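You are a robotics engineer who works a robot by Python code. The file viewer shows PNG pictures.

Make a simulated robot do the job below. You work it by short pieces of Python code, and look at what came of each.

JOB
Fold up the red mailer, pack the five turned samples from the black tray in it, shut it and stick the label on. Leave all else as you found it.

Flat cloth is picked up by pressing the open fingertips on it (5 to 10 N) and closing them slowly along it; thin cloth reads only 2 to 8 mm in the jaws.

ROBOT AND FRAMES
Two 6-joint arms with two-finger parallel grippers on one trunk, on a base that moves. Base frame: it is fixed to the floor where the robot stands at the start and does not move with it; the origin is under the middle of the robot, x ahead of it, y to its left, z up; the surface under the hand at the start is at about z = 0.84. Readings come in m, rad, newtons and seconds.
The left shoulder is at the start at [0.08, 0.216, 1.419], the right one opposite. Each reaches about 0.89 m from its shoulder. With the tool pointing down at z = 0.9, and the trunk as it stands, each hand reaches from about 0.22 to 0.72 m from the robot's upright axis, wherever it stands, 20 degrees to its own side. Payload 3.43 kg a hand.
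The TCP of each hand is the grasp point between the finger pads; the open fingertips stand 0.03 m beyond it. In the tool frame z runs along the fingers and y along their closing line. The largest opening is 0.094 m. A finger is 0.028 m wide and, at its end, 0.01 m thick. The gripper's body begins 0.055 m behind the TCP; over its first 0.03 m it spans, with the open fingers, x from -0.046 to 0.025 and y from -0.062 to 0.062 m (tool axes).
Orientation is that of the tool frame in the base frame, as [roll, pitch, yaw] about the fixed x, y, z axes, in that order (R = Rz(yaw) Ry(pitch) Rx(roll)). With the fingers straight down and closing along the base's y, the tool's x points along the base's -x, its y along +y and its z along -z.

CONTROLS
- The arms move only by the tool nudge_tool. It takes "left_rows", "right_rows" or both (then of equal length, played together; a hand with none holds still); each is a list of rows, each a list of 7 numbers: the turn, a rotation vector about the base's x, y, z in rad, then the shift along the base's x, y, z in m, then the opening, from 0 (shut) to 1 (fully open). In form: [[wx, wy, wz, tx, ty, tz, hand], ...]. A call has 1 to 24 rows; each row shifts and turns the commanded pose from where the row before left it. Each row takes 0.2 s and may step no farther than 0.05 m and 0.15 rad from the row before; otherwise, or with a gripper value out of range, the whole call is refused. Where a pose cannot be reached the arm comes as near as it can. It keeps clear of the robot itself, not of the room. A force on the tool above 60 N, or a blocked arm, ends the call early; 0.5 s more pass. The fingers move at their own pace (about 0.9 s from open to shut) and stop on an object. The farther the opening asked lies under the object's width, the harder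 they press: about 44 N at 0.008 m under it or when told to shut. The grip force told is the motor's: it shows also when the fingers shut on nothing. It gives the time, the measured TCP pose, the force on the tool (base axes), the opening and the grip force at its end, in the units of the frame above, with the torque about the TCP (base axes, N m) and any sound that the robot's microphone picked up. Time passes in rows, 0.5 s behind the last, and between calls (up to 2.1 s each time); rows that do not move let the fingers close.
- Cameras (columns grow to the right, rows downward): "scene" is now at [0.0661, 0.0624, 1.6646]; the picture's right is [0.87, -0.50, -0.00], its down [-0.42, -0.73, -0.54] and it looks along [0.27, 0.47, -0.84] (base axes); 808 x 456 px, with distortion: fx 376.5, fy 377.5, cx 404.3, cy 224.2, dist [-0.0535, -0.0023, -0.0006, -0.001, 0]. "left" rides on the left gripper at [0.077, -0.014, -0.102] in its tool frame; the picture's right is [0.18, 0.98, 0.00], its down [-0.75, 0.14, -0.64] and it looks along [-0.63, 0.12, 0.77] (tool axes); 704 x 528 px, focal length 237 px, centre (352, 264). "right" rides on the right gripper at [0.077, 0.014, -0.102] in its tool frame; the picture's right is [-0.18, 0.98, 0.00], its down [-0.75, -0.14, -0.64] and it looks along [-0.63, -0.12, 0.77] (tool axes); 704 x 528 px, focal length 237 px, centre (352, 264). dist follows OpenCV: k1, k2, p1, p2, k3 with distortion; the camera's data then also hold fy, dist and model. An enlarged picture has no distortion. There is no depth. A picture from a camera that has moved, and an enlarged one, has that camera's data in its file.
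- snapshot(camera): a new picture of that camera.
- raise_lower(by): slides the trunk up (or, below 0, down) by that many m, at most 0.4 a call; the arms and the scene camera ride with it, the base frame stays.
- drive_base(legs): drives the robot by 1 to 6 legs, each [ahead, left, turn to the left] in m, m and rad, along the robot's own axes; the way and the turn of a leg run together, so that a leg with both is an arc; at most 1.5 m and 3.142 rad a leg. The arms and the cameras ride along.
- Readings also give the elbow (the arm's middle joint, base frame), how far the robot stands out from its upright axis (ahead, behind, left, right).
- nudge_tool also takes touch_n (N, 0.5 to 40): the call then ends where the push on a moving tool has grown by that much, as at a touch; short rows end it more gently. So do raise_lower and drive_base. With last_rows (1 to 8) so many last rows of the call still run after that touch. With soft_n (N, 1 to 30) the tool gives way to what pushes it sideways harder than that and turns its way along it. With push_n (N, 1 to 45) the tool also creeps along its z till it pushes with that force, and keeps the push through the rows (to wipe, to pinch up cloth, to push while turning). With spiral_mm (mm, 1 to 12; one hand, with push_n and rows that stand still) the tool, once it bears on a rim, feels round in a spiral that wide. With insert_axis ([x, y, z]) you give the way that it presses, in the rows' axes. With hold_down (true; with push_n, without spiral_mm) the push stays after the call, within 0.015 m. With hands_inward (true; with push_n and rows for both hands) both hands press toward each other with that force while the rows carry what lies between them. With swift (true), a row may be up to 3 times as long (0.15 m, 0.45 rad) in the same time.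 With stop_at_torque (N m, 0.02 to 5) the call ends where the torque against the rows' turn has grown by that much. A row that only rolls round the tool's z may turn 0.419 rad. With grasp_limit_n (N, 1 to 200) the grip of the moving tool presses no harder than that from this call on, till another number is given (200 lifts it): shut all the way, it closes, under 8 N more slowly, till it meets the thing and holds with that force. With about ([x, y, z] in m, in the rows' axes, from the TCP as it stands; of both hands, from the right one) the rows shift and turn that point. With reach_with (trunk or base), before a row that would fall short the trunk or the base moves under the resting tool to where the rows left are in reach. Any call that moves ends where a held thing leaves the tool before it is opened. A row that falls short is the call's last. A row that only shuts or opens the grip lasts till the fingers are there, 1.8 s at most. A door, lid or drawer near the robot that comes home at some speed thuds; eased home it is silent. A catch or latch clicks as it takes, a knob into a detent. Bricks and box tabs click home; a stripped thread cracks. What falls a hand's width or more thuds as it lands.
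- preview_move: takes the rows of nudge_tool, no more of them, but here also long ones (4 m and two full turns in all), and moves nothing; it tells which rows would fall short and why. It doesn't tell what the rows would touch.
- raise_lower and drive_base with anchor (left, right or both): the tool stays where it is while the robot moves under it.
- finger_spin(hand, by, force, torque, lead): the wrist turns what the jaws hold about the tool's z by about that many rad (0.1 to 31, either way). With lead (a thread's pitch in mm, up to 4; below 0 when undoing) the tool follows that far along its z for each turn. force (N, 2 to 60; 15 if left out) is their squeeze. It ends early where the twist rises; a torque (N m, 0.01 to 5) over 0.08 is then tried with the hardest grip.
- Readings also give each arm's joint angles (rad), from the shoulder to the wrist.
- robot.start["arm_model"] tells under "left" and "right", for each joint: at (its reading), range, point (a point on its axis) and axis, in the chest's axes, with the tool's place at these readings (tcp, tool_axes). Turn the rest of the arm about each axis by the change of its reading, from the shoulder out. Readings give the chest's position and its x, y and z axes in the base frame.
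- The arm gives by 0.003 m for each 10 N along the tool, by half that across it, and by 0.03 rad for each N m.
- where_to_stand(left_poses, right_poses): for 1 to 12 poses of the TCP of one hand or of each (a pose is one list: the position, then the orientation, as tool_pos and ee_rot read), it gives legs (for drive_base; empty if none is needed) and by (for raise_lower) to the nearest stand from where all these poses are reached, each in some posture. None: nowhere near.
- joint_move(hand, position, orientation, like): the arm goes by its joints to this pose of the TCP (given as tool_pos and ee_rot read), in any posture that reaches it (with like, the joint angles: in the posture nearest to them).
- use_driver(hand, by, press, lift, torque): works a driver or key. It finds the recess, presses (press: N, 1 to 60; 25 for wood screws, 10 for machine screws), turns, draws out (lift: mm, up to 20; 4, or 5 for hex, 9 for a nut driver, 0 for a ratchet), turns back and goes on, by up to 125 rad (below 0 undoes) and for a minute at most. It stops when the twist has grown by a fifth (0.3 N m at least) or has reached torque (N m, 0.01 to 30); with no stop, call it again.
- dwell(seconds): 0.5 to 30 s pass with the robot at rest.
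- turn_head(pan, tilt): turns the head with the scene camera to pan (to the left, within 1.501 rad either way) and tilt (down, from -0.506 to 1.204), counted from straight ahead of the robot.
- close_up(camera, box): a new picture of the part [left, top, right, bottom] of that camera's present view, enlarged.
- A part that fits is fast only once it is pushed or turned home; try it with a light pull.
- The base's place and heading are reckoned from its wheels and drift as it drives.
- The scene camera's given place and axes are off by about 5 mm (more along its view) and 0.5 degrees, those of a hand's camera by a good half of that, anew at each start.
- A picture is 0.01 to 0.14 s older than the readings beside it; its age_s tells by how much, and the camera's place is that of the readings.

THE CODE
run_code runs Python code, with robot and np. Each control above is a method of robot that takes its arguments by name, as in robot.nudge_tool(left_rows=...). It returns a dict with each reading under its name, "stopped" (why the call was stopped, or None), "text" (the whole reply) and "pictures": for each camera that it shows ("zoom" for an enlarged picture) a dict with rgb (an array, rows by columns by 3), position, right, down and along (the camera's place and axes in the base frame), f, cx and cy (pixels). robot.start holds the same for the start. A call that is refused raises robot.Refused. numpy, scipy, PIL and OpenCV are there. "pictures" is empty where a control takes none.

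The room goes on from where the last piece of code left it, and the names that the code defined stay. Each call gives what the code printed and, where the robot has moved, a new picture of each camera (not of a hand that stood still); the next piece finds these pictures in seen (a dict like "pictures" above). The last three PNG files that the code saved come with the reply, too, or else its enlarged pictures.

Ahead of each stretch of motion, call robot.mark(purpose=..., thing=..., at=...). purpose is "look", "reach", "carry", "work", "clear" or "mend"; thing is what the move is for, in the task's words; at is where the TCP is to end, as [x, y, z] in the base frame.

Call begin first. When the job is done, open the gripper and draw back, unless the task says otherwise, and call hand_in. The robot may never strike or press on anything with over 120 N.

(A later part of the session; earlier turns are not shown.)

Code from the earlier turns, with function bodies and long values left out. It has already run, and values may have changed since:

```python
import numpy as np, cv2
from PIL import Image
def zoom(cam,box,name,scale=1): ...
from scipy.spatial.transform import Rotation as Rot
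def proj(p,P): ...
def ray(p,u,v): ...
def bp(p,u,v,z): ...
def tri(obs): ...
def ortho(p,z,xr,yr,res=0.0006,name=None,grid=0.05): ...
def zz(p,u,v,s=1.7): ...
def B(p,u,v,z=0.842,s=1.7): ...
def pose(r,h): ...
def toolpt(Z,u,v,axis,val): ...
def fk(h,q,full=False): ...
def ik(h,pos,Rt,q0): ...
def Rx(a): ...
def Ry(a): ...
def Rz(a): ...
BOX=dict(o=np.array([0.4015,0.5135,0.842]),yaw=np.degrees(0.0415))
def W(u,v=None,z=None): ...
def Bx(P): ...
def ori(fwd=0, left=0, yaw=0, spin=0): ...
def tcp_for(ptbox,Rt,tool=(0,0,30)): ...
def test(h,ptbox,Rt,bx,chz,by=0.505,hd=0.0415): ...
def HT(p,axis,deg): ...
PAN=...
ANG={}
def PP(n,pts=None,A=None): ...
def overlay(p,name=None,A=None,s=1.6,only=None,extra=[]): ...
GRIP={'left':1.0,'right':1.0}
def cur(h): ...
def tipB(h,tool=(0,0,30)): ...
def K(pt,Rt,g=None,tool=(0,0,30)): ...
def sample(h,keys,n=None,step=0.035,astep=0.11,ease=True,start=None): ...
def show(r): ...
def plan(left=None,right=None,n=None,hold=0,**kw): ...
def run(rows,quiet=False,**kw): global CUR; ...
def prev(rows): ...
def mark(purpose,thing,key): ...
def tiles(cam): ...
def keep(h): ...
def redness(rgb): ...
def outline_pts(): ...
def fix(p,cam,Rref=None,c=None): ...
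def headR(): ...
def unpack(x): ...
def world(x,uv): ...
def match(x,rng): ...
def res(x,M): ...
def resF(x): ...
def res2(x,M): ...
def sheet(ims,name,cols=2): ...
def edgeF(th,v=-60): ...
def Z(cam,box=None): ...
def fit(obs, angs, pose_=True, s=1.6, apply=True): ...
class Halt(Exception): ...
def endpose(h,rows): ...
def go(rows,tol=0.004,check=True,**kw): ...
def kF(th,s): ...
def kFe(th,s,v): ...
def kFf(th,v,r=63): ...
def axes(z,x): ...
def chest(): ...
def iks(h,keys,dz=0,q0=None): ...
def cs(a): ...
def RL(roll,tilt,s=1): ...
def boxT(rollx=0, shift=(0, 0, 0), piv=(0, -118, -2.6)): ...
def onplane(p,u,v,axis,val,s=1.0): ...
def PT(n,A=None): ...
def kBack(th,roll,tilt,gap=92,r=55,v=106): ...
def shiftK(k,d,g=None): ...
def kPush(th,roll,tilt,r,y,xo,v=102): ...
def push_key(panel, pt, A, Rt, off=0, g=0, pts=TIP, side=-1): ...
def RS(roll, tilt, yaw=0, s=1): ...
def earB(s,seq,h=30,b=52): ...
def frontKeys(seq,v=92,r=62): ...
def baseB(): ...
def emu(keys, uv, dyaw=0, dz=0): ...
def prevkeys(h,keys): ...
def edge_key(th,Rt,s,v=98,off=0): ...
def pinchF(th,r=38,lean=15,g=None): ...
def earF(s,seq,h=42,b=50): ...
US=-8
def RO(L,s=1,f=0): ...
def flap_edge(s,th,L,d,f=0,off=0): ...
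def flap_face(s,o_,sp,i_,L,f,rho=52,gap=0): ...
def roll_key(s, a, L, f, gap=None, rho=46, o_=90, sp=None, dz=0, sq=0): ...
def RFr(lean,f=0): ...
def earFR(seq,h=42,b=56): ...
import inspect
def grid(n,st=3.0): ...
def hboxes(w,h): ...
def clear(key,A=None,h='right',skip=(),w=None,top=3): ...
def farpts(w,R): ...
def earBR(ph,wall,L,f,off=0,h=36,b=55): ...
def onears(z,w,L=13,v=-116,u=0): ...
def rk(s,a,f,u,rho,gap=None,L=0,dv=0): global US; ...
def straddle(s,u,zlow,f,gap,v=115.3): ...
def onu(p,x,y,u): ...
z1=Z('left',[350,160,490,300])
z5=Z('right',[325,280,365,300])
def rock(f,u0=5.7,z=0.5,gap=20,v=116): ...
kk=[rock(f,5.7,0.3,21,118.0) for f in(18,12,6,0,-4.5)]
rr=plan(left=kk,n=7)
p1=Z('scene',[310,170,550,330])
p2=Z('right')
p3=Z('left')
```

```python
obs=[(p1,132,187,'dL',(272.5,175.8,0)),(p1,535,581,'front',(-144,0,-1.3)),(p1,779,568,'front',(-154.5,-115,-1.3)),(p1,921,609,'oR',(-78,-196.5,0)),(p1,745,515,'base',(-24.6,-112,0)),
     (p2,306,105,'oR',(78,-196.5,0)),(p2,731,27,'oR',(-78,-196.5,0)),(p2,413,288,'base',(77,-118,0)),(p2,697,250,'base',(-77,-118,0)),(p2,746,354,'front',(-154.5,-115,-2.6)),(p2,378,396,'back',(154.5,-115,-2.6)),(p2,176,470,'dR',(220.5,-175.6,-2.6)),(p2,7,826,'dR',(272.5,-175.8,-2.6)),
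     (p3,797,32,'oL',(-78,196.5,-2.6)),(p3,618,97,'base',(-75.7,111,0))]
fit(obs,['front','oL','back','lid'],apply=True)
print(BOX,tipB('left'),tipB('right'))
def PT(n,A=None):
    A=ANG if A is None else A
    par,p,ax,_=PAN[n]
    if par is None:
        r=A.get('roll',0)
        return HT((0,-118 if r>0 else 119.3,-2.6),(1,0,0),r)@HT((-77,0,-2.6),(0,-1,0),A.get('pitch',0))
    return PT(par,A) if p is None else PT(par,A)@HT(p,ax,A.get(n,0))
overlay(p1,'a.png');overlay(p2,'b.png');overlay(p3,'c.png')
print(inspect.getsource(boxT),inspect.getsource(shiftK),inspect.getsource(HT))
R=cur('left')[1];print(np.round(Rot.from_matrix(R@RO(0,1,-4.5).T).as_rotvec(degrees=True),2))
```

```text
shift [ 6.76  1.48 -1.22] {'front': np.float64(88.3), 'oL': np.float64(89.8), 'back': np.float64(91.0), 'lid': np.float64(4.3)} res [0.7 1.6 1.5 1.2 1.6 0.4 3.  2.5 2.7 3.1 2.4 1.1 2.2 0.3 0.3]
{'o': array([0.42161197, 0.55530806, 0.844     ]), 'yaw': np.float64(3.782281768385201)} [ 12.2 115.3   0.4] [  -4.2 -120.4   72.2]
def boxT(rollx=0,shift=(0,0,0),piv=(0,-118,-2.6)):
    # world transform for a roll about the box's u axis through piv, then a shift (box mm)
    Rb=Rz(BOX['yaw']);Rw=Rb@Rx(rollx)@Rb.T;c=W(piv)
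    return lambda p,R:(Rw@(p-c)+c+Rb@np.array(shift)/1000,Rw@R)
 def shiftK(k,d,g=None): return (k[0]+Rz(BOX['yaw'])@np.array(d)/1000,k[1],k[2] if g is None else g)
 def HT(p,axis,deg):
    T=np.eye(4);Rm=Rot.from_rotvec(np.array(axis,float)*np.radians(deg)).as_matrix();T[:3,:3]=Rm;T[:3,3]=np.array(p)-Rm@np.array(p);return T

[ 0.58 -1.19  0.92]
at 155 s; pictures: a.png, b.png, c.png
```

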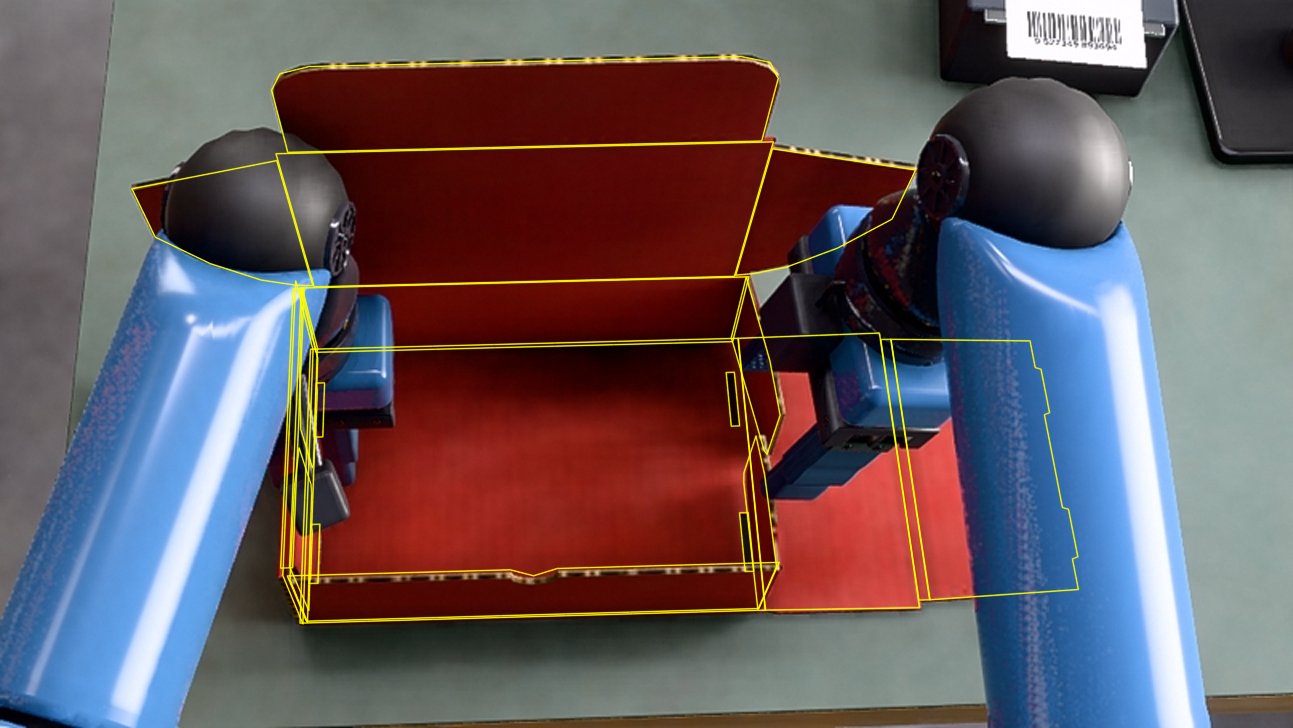

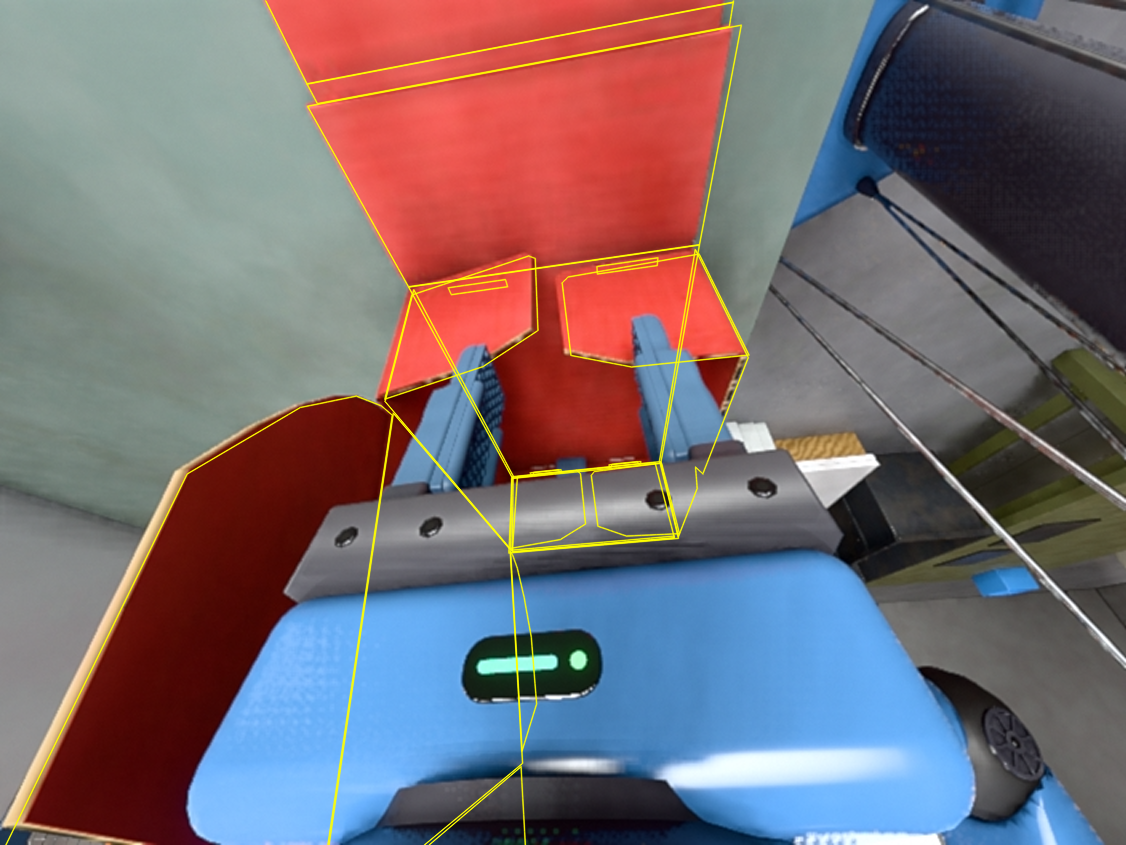

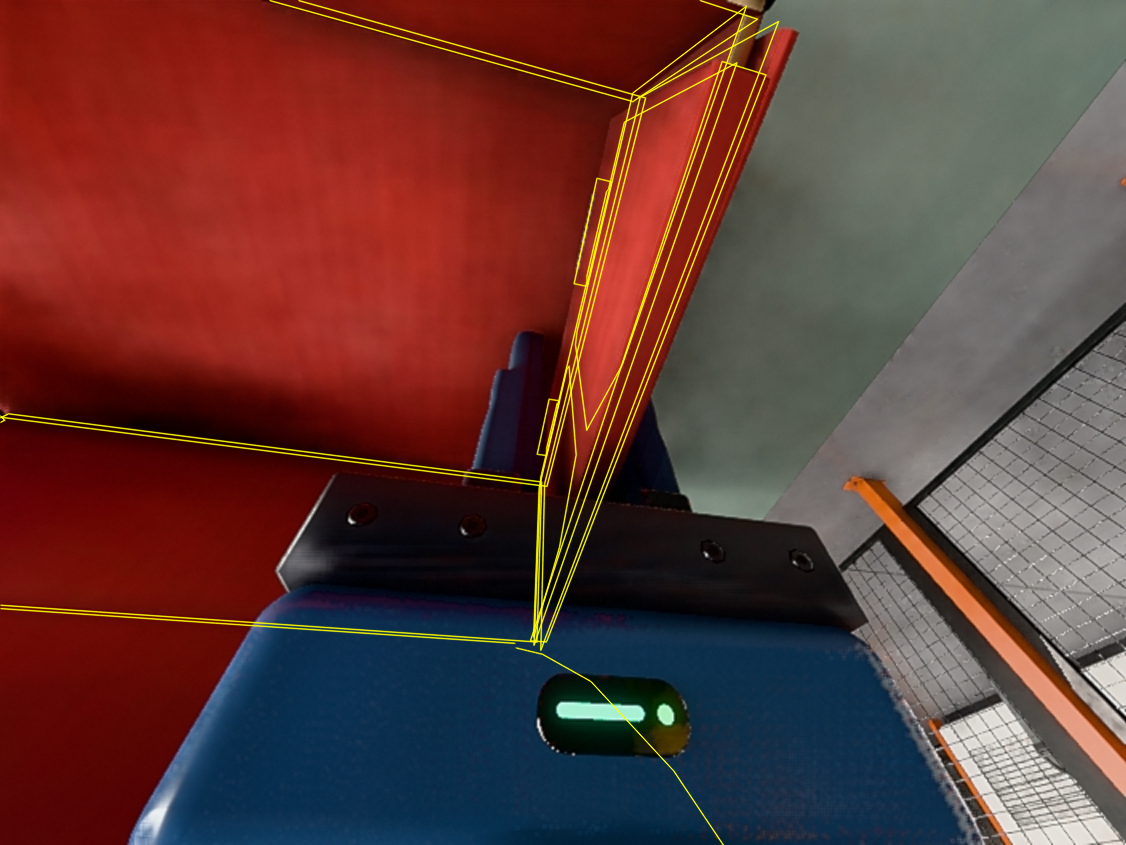

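```python
def flap_edge(s,th,L,d,f=0,off=0,roll=0):
    n='iL' if s>0 else 'iR';o='oL' if s>0 else 'oR'
    return K(PP(n,[(US,s*279,-2.6)],{o:th,'roll':roll})[0],RO(L,s,f),0,(0,-s*(13.5+off),30-d))
ANG.update(front=84,back=84,lid=11)
Rl=RO(0,1,-7);kl0=K((26.2,115.3,-0.3),Rl,21/93.9,(-14,0,30))
kl1=shiftK(kl0,(0,0,0),0);kl2=shiftK(kl0,(0,0,3.2),0)
def tiltL(k,roll): return (*boxT(roll,piv=(0,119.3,-2.6))(k[0],k[1]),k[2])
kr=[K((-4,-127,92),ori(4,18,spin=90),0.6),K((-10,-185,88),ori(6,25,spin=62),0.3),K((-12,-265,72),ori(4,34,spin=28),0),K((-10,-300,42),ori(2,39,spin=6),0),K((-8,-296,27),RO(40,-1,2),0)]
for k in kr: print(np.round(Bx(k[0])),clear(k,{},top=2),clear(k,{'roll':-5.5},top=2))
kf=[flap_edge(-1,0,40,36,2,2,-5.5),flap_edge(-1,10,40,38,3,0,-4),flap_edge(-1,22,38,36,7,0,-1.5),flap_edge(-1,36,35,33,12),flap_edge(-1,52,32,30,16),flap_face(-1,70,0,0,30,18),flap_face(-1,90,0,0,24,18)]
for k,A in zip(kf,[{'oR':0,'roll':-5.5},{'oR':10,'roll':-4},{'oR':22,'roll':-1.5},{'oR':36},{'oR':52},{'oR':70},{'oR':90}]): print(np.round(Bx(k[0])),clear(k,A,top=3))
iks('right',kr+kf)
iks('left',[kl0,tiltL(kl2,-5.5)])
```

```text
[  -6. -136.  120.] [(15.9, 'eFR', 'f+tip'), (19.1, 'eBR', 'f-tip')] [(0.8, 'eBR', 'f-tip'), (5.4, 'eFR', 'f+tip')]
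[ -13. -198.  115.] [(53.8, 'eFR', 'f+tip'), (56.0, 'dR', 'motor')] [(48.0, 'iR', 'f-tip'), (49.1, 'sR', 'f-tip')]
[ -14. -282.   97.] [(63.4, 'iR', 'f-tip'), (66.2, 'table', 'f-tip')] [(25.5, 'iR', 'f-tip'), (66.2, 'table', 'f-tip')]
[ -11. -319.   65.] [(38.0, 'table', 'f-tip'), (43.4, 'iR', 'f-tip')] [(15.7, 'iR', 'f+tip'), (38.0, 'table', 'f-tip')]
[  -9. -315.   50.] [(23.8, 'table', 'f-tip'), (29.2, 'iR', 'f-tip')] [(10.5, 'iR', 'f+tip'), (23.8, 'table', 'f-tip')]
[  -8. -285.   21.] [(-5.2, 'table', 'f-tip'), (1.6, 'iR', 'f+'), (62.8, 'sR', 'f+tip')]
[  -8. -279.   38.] [(-0.2, 'iR', 'f+'), (11.8, 'table', 'f-tip'), (54.6, 'sR', 'f+tip')]
[  -7. -273.   55.] [(-0.2, 'iR', 'f+'), (27.5, 'table', 'f-tip'), (50.5, 'sR', 'f+tip')]
[  -7. -258.   82.] [(0.1, 'iR', 'f+'), (47.0, 'sR', 'f+tip'), (52.5, 'oR', 'f+tip')]
[  -8. -230.  118.] [(0.2, 'iR', 'f+'), (44.4, 'sR', 'f+tip'), (50.0, 'oR', 'f+tip')]
[ -17. -189.  151.] [(-0.8, 'iR', 'f+'), (49.7, 'sR', 'f+tip'), (55.4, 'oR', 'f-tip')]
[ -17. -140.  161.] [(-0.3, 'iR', 'f+tip'), (46.4, 'sR', 'f-tip'), (51.9, 'oR', 'f-tip')]
   right [  -6. -136.  120.] [-0.04 -0.03  0.    1.98  0.33 -1.86 -1.44] 0.0
   right [ -13. -198.  115.] [ 0.22 -0.05  0.    1.96  0.47 -1.88 -1.16] 0.0
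   right [ -14. -282.   97.] [ 0.51  0.07  0.    1.72  0.6  -1.98 -0.81] 0.0
   right [ -11. -319.   65.] [ 0.6   0.17  0.    1.46  0.61 -1.97 -0.58] 0.0
   right [  -9. -315.   50.] [ 0.6   0.18  0.    1.39  0.61 -1.93 -0.5 ] 0.0
   right [  -8. -285.   21.] [ 0.53  0.14  0.    1.35  0.62 -1.82 -0.49] 0.0
   right [  -8. -279.   38.] [ 0.53  0.12  0.    1.43  0.64 -1.85 -0.45] 0.0
   right [  -7. -273.   55.] [ 0.52  0.06  0.    1.57  0.65 -1.83 -0.4 ] 0.0
   right [  -7. -258.   82.] [ 0.48 -0.02  0.    1.75  0.65 -1.8  -0.31] 0.0
   right [  -8. -230.  118.] [ 0.4  -0.09  0.    1.95  0.63 -1.77 -0.19] 0.0
   right [ -17. -189.  151.] [ 0.27 -0.16  0.    2.13  0.59 -1.75 -0.04] 0.0
   right [ -17. -140.  161.] [ 0.03 -0.17  0.    2.21  0.42 -1.71  0.13] 0.0
   left [ 16. 115.  31.] [-0.26  0.12  0.    1.55  0.04 -1.79  0.29] 0.0
   left [ 16. 119.  35.] [-0.2   0.1   0.    1.58  0.12 -1.78  0.25] 0.0
at 155 s; pictures: none, as the robot has not moved
```

```python
kr=[K((-4,-127,92),ori(4,18,spin=90),0.6),K((-10,-185,88),ori(7,25,spin=62),0.3),K((-12,-265,74),ori(7,34,spin=28),0),K((-10,-302,48),ori(6,39,spin=6),0),K((-8,-296,30),RO(40,-1,5),0)]
print([clear(k,{'roll':-7},top=1) for k in kr[2:]])
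rr_=sample('right',kr,n=17)
l0=sample('left',[kl0],n=2,ease=False)
l1=[[0,0,0,0,0,0,0]]*4+[[0,0,0,0,0,0.0016,0]]*2+[[0,0,0,0,0,0,0]]*3
l2=sample('left',[tiltL(kl2,a) for a in(-2.3,-4.7,-7)],n=6,start=kl2[:2])
for r_ in l2: r_[6]=0
rows={'left_rows':l0+l1+l2,'right_rows':rr_}
mark('reach','right side flap of the red mailer',kr[-1])
go(rows,tol=0.008,grasp_limit_n=35)
ANG['roll']=-7
p1=Z('scene',[310,170,570,330]);overlay(p1,'a.png')
p2=Z('right');overlay(p2,'b.png')
```

```text
[[(16.8, 'iR', 'f-tip')], [(16.0, 'iR', 'f+tip')], [(15.5, 'iR', 'f+tip')]]
t=159.4 stopped=None
left tip [ 11.6 115.9   1.3] F [ 0.  -1.1  2.5] T [0.12, -0.09, -0.09] open 0.0130 grip 27.4
right tip [  -8.3 -295.8   27.7] F [ 0.3  0.7 -0.1] T [0.01, 0.02, -0.03] open 0.0002 grip 32.5
left joints allow a turn about the tool's z of: [3.142, -2.618]
right joints allow a turn about the tool's z of: [3.491, -2.443]
chest z 1.438
at 159 s; pictures: scene, right, left, a.png, b.png
```

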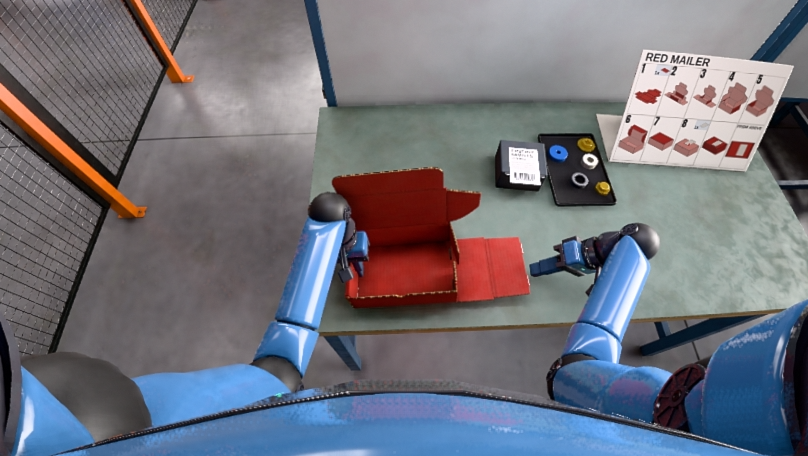

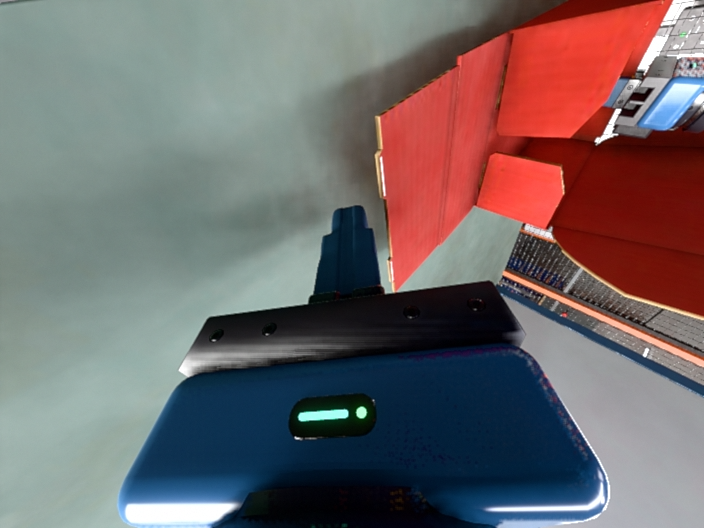

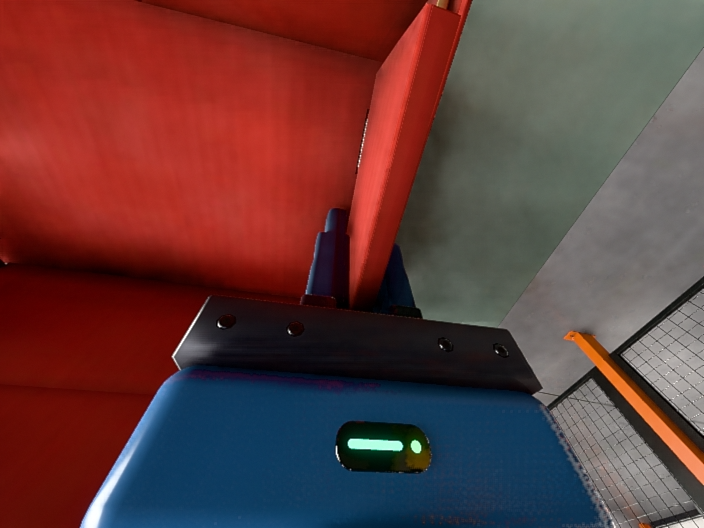

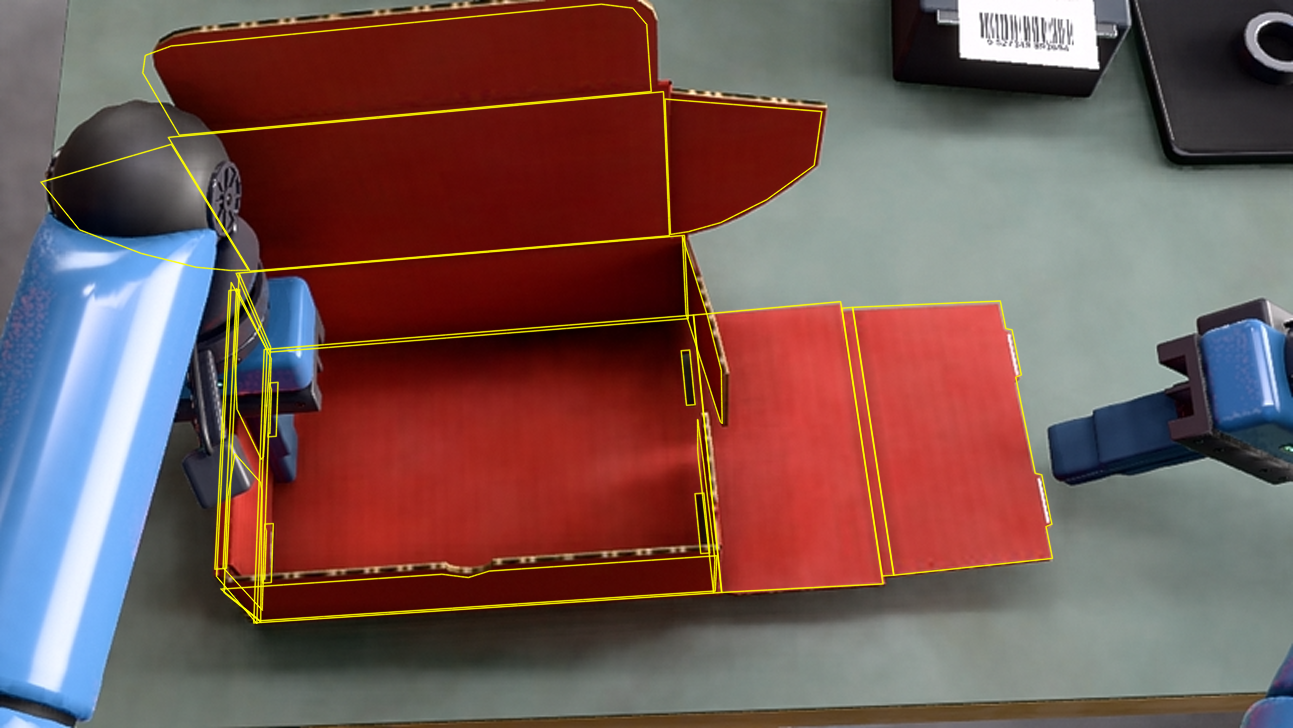

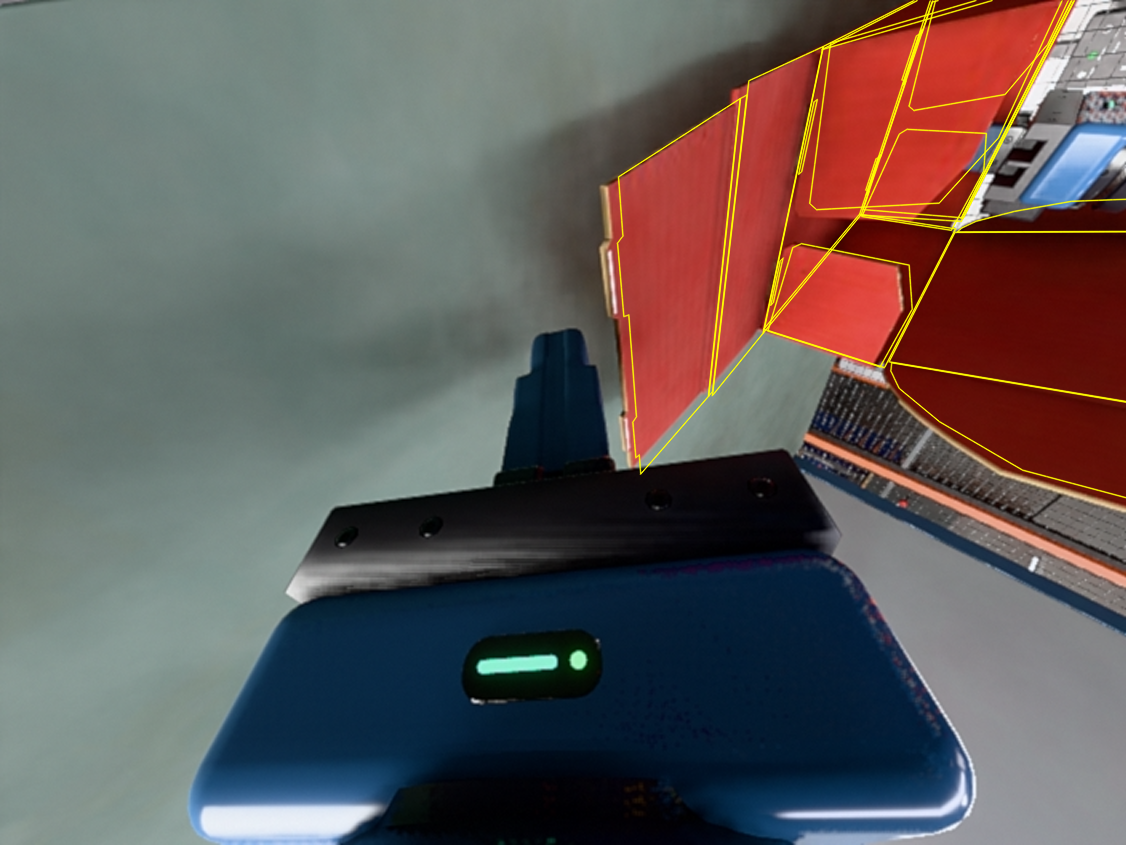

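```python
def rows_from(h,keys,start=None):
    p,R=cur(h) if start is None else start;out=[];g=GRIP[h]
    for k in keys:
        g=g if k[2] is None else k[2]
        out.append([*map(float,Rot.from_matrix(k[1]@R.T).as_rotvec()),*map(float,k[0]-p),float(np.clip(g,0,1))]);p,R=k[0],k[1]
    return out
ANG.update(lid=8.5,front=87)
tab=[(0,40,26,5,9,-7),(0,40,34,5,2,-7),(3,40,36,5,0,-6.8),(8,40,37,5,0,-5.8),(14,39,37,6,0,-4.3),(21,38,36,8,0,-2.7),(28,37,35,10,0,-1.2),(36,35,33,12,0,-0.3),(44,33.5,31.5,14,0,0),(52,32,30,16,0,0)]
kf=[flap_edge(-1,*t) for t in tab]
kf2=[flap_face(-1,70,0,0,30,18),flap_face(-1,90,0,0,24,18)]
rr_=rows_from('right',kf)+sample('right',kf2,n=5,ease=False,start=kf[-1][:2])
for r_ in rr_: r_[6]=0
kl=[tiltL(kl2,t[5]) for t in tab]
ll=rows_from('left',kl,start=tiltL(kl2,-7)[:2])+[[0]*7]*5
print([clear(k,{'oR':t[0],'roll':t[5]},top=2) for k,t in zip(kf[:3],tab)])
mark('work','fold up the right side wall of the red mailer',kf2[-1])
try: go({'left_rows':ll,'right_rows':rr_},tol=0.008)
except Halt as e: print('HALT',e)
ANG.update(roll=0,oR=90,eBR=90,eFR=91)
p1=Z('scene',[310,170,570,330]);overlay(p1,'a.png')
p2=Z('right');overlay(p2,'b.png')
```

```text
[[(7.8, 'table', 'f-tip'), (8.1, 'iR', 'f+')], [(1.7, 'iR', 'f+'), (6.2, 'table', 'f-tip')], [(-0.3, 'iR', 'f+'), (13.0, 'table', 'f-tip')]]
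t=163.0 stopped=None
left tip [ 12.1 116.1   0.6] F [-0.7  1.   3.1] T [-0.13, -0.25, -0.07] open 0.0130 grip 27.5
right tip [  -7.3 -109.8  165.2] F [ 0.7 -0.3 -0.7] T [-0.02, 0.0, -0.04] open 0.0002 grip 32.6
left joints allow a turn about the tool's z of: [3.316, -2.618]
right joints allow a turn about the tool's z of: [2.618, -3.142]
chest z 1.438
at 163 s; pictures: scene, right, left, a.png, b.png
```

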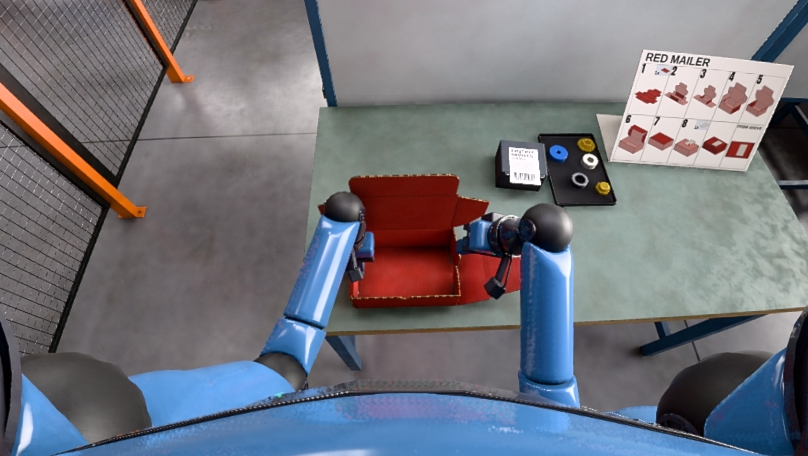

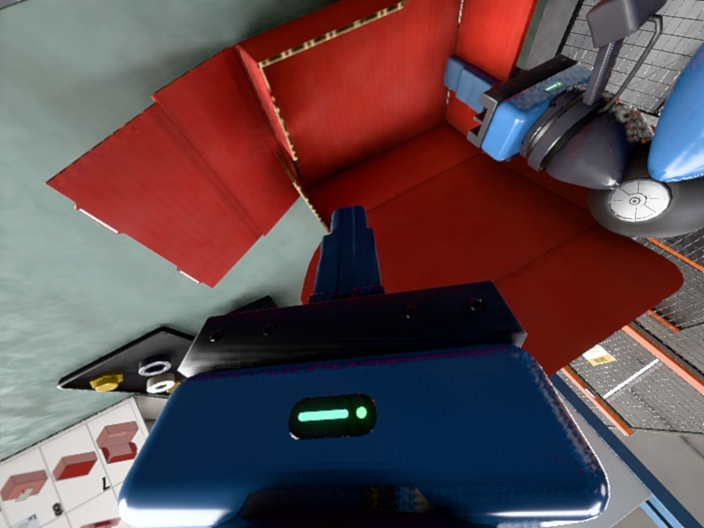

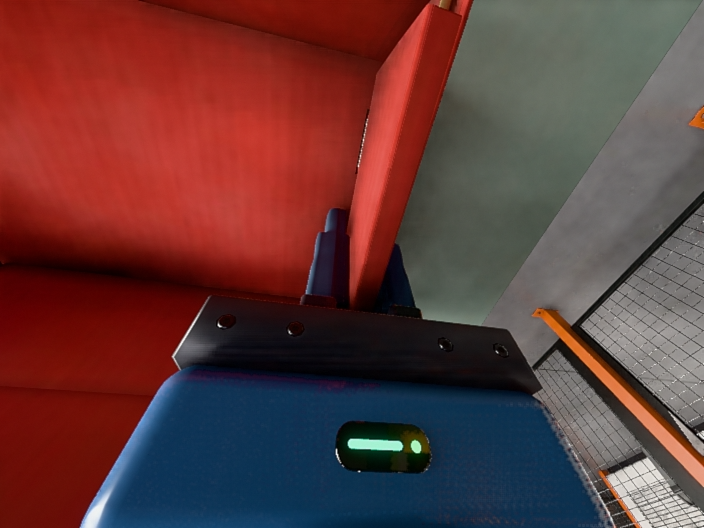

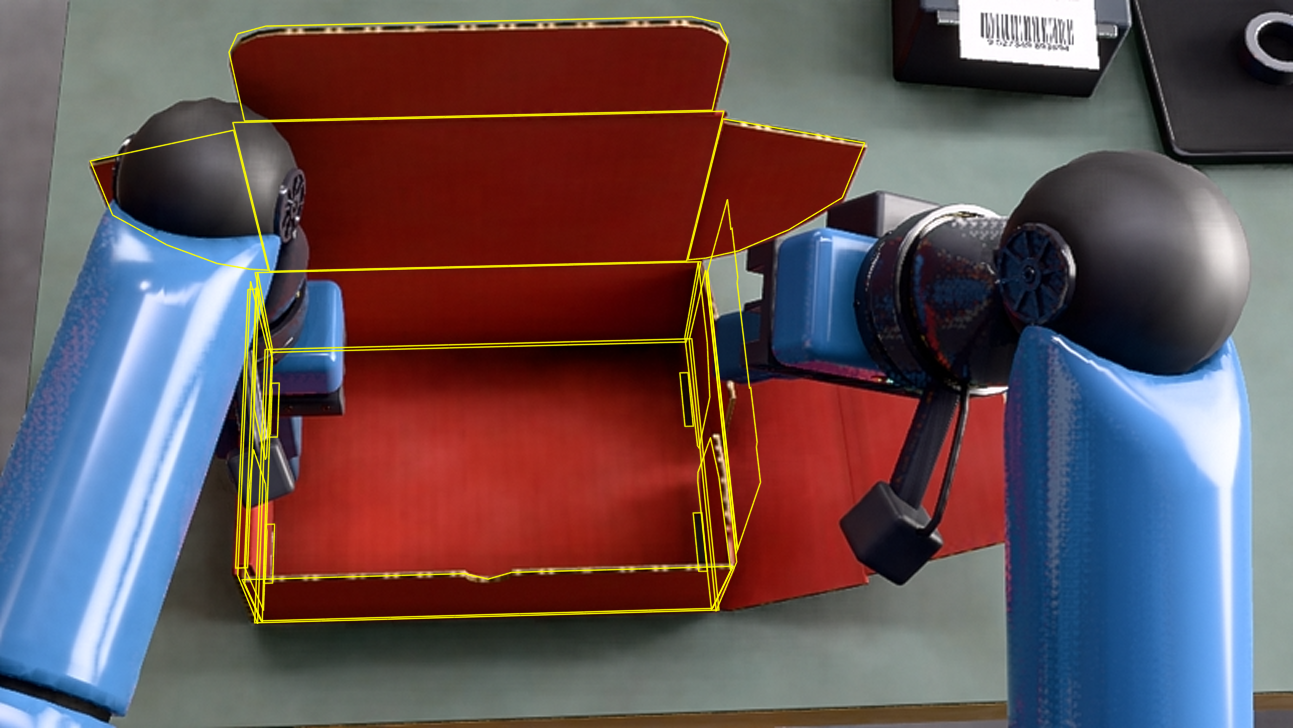

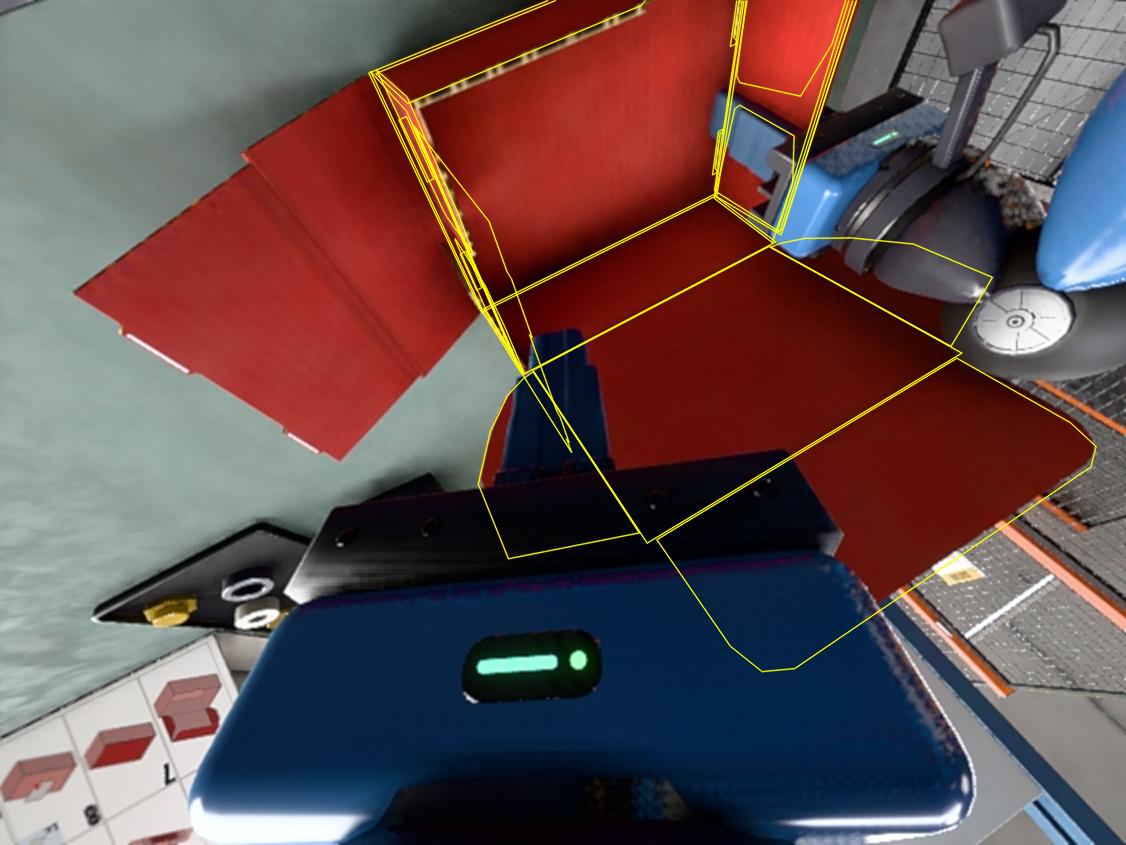

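```python
obs=[(p2,75,294,'iR',(-70.8,-279,0)),(p2,340,461,'iR',(70.8,-279,0)),(p2,242,155,'oR',(-78,-196.5,0)),(p2,424,377,'oR',(78,-196.5,0)),(p2,368,74,'base',(-77,-118,-1.3)),(p2,415,103,'front',(-154.5,-115,-2.6)),(p1,866,584,'oR',(-78,-196.5,0)),(p1,488,580,'front',(-144,0,-1.3))]
ANG.update(oR=33,eBR=80)
fit(obs,['oR','iR','front'],apply=True)
th=ANG['oR']
kb=[K((-8,-190,160),RO(28,-1,17),0),K((-8,-262,125),RO(32,-1,14),0),K((-8,-276,88),RO(35,-1,12),0),flap_edge(-1,th,35,28,12,7)]
kf=[flap_edge(-1,th+3,35,33,12,1),flap_edge(-1,52,32,31,16),flap_face(-1,70,0,0,30,18),flap_face(-1,90,0,0,24,18)]
for k in kb: print(np.round(Bx(k[0]+k[1]@[0,0,.03])),clear(k,{},top=2))
for k,a in zip(kf,(th+3,52,70,90)): print(np.round(Bx(k[0]+k[1]@[0,0,.03])),clear(k,{'oR':a},top=2))
iks('right',kb+kf);print(ANG)
```

```text
shift [-2.78  3.34  1.45] {'oR': np.float64(26.8), 'iR': np.float64(4.1), 'front': np.float64(89.4)} res [1.7 0.1 1.8 0.2 2.  1.2 1.4 1.8]
[  -8. -190.  160.] [(75.0, 'dR', 'f+tip'), (96.8, 'iR', 'f-tip')]
[  -8. -262.  125.] [(39.5, 'iR', 'f-tip'), (106.7, 'sR', 'f+tip')]
[  -8. -276.   88.] [(13.7, 'iR', 'f+tip'), (83.3, 'table', 'f-tip')]
[  -2. -263.   36.] [(11.1, 'iR', 'f+'), (31.3, 'table', 'f-tip')]
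[  -1. -252.   43.] [(5.9, 'iR', 'f+'), (38.2, 'table', 'f-tip')]
[   1. -214.   92.] [(5.4, 'iR', 'f+'), (43.5, 'sR', 'f+tip')]
[  -8. -175.  126.] [(3.3, 'iR', 'f+tip'), (49.7, 'sR', 'f+tip')]
[  -8. -128.  135.] [(3.2, 'iR', 'f+tip'), (46.4, 'sR', 'f-tip')]
   right [ -17. -203.  185.] [ 0.28 -0.09  0.    2.19  0.58 -1.9  -0.02] 0.0
   right [ -15. -277.  150.] [ 0.51  0.01  0.    1.96  0.66 -1.96 -0.24] 0.0
   right [ -14. -293.  112.] [ 0.56  0.04  0.    1.78  0.66 -1.93 -0.34] 0.0
   right [  -8. -280.   60.] [ 0.52  0.02  0.    1.64  0.64 -1.78 -0.41] 0.0
   right [  -7. -269.   67.] [ 0.49  0.01  0.    1.68  0.64 -1.78 -0.37] 0.0
   right [  -8. -229.  117.] [ 0.38 -0.08  0.    1.94  0.63 -1.77 -0.2 ] 0.0
   right [ -17. -189.  150.] [ 0.26 -0.14  0.    2.11  0.59 -1.76 -0.05] 0.0
   right [ -17. -140.  161.] [ 0.03 -0.16  0.    2.2   0.43 -1.71  0.12] 0.0
{'front': np.float64(89.41516720395623), 'roll': 0, 'oR': np.float64(26.815130353035194), 'oL': np.float64(89.78017611212285), 'pitch': 0, 'back': 84, 'eBL': 90, 'lid': 8.5, 'eBR': 80, 'eFL': 90, 'eFR': 91, 'sL': 90, 'iL': 90, 'iR': np.float64(4.056804153782064)}
at 163 s; pictures: none, as the robot has not moved
```

```python
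BOX['o']=np.array([0.42161197,0.55530806,0.844]);BOX['yaw']=3.8
fit(obs,['oR','iR','front'],pose_=False,apply=True)
th=ANG['oR']+ANG['iR']/2;print(th)
kb=[K((-8,-190,150),RO(28,-1,17),0),K((-8,-262,118),RO(32,-1,14),0),K((-8,-278,80),RO(35,-1,12),0),flap_edge(-1,th,35,28,12,6)]
kf=[flap_edge(-1,th+4,35,33,12,0),flap_edge(-1,52,32,32,16),flap_face(-1,70,0,0,30,18),flap_face(-1,90,0,0,24,18)]
for k in kb: print(np.round(Bx(k[0]+k[1]@[0,0,.03])),clear(k,{},top=2))
robot.mark(purpose='mend',thing='right side flap of the red mailer, which slipped off the fingers',at=[float(a) for a in kb[-1][0]])
go(plan(right=kb,n=9),tol=0.006)
mark('work','fold up the right side wall of the red mailer',kf[-1])
go(plan(right=kf,n=10),tol=0.006)
ANG.update(oR=90,iR=0,eBR=90,eFR=91)
p1=Z('scene',[310,170,570,330]);overlay(p1,'a.png')
p2=Z('right');overlay(p2,'b.png')
p3=Z('left');overlay(p3,'c.png')
```

```text
shift [0. 0. 0.] {'oR': np.float64(31.8), 'iR': np.float64(0.0), 'front': np.float64(88.7)} res [4.1 4.9 2.  4.  0.7 2.9 1.4 1.3]
31.76909403780896
[  -8. -190.  150.] [(75.4, 'dR', 'f+tip'), (80.0, 'iR', 'f-tip')]
[  -8. -262.  118.] [(26.8, 'iR', 'f-tip'), (98.1, 'sR', 'f+tip')]
[  -8. -278.   80.] [(12.2, 'iR', 'f+tip'), (75.3, 'table', 'f-tip')]
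[  -2. -256.   49.] [(5.9, 'iR', 'f+'), (44.1, 'table', 'f-tip')]
t=165.3 stopped=None
left tip [ 12.2 116.1   0.7] F [-0.  -0.2  3.7] T [-0.08, -0.15, -0.04] open 0.0130 grip 27.8
right tip [  -2.5 -253.2   48.4] F [-0.3 -0.1  0. ] T [-0.01, 0.02, 0.02] open 0.0002 grip 32.1
right joints allow a turn about the tool's z of: [3.316, -2.618]
chest z 1.438
t=167.6 stopped=None
left tip [ 12.2 116.2   0.6] F [-1.2 -0.3  3.6] T [-0.13, -0.21, -0.12] open 0.0130 grip 27.5
right tip [  -9.  -129.7  134.9] F [ 0.8 -1.4 -0.1] T [-0.05, -0.01, 0.02] open 0.0002 grip 32.7
right joints allow a turn about the tool's z of: [2.793, -3.142]
chest z 1.438
at 168 s; pictures: scene, right, a.png, b.png, c.png
```

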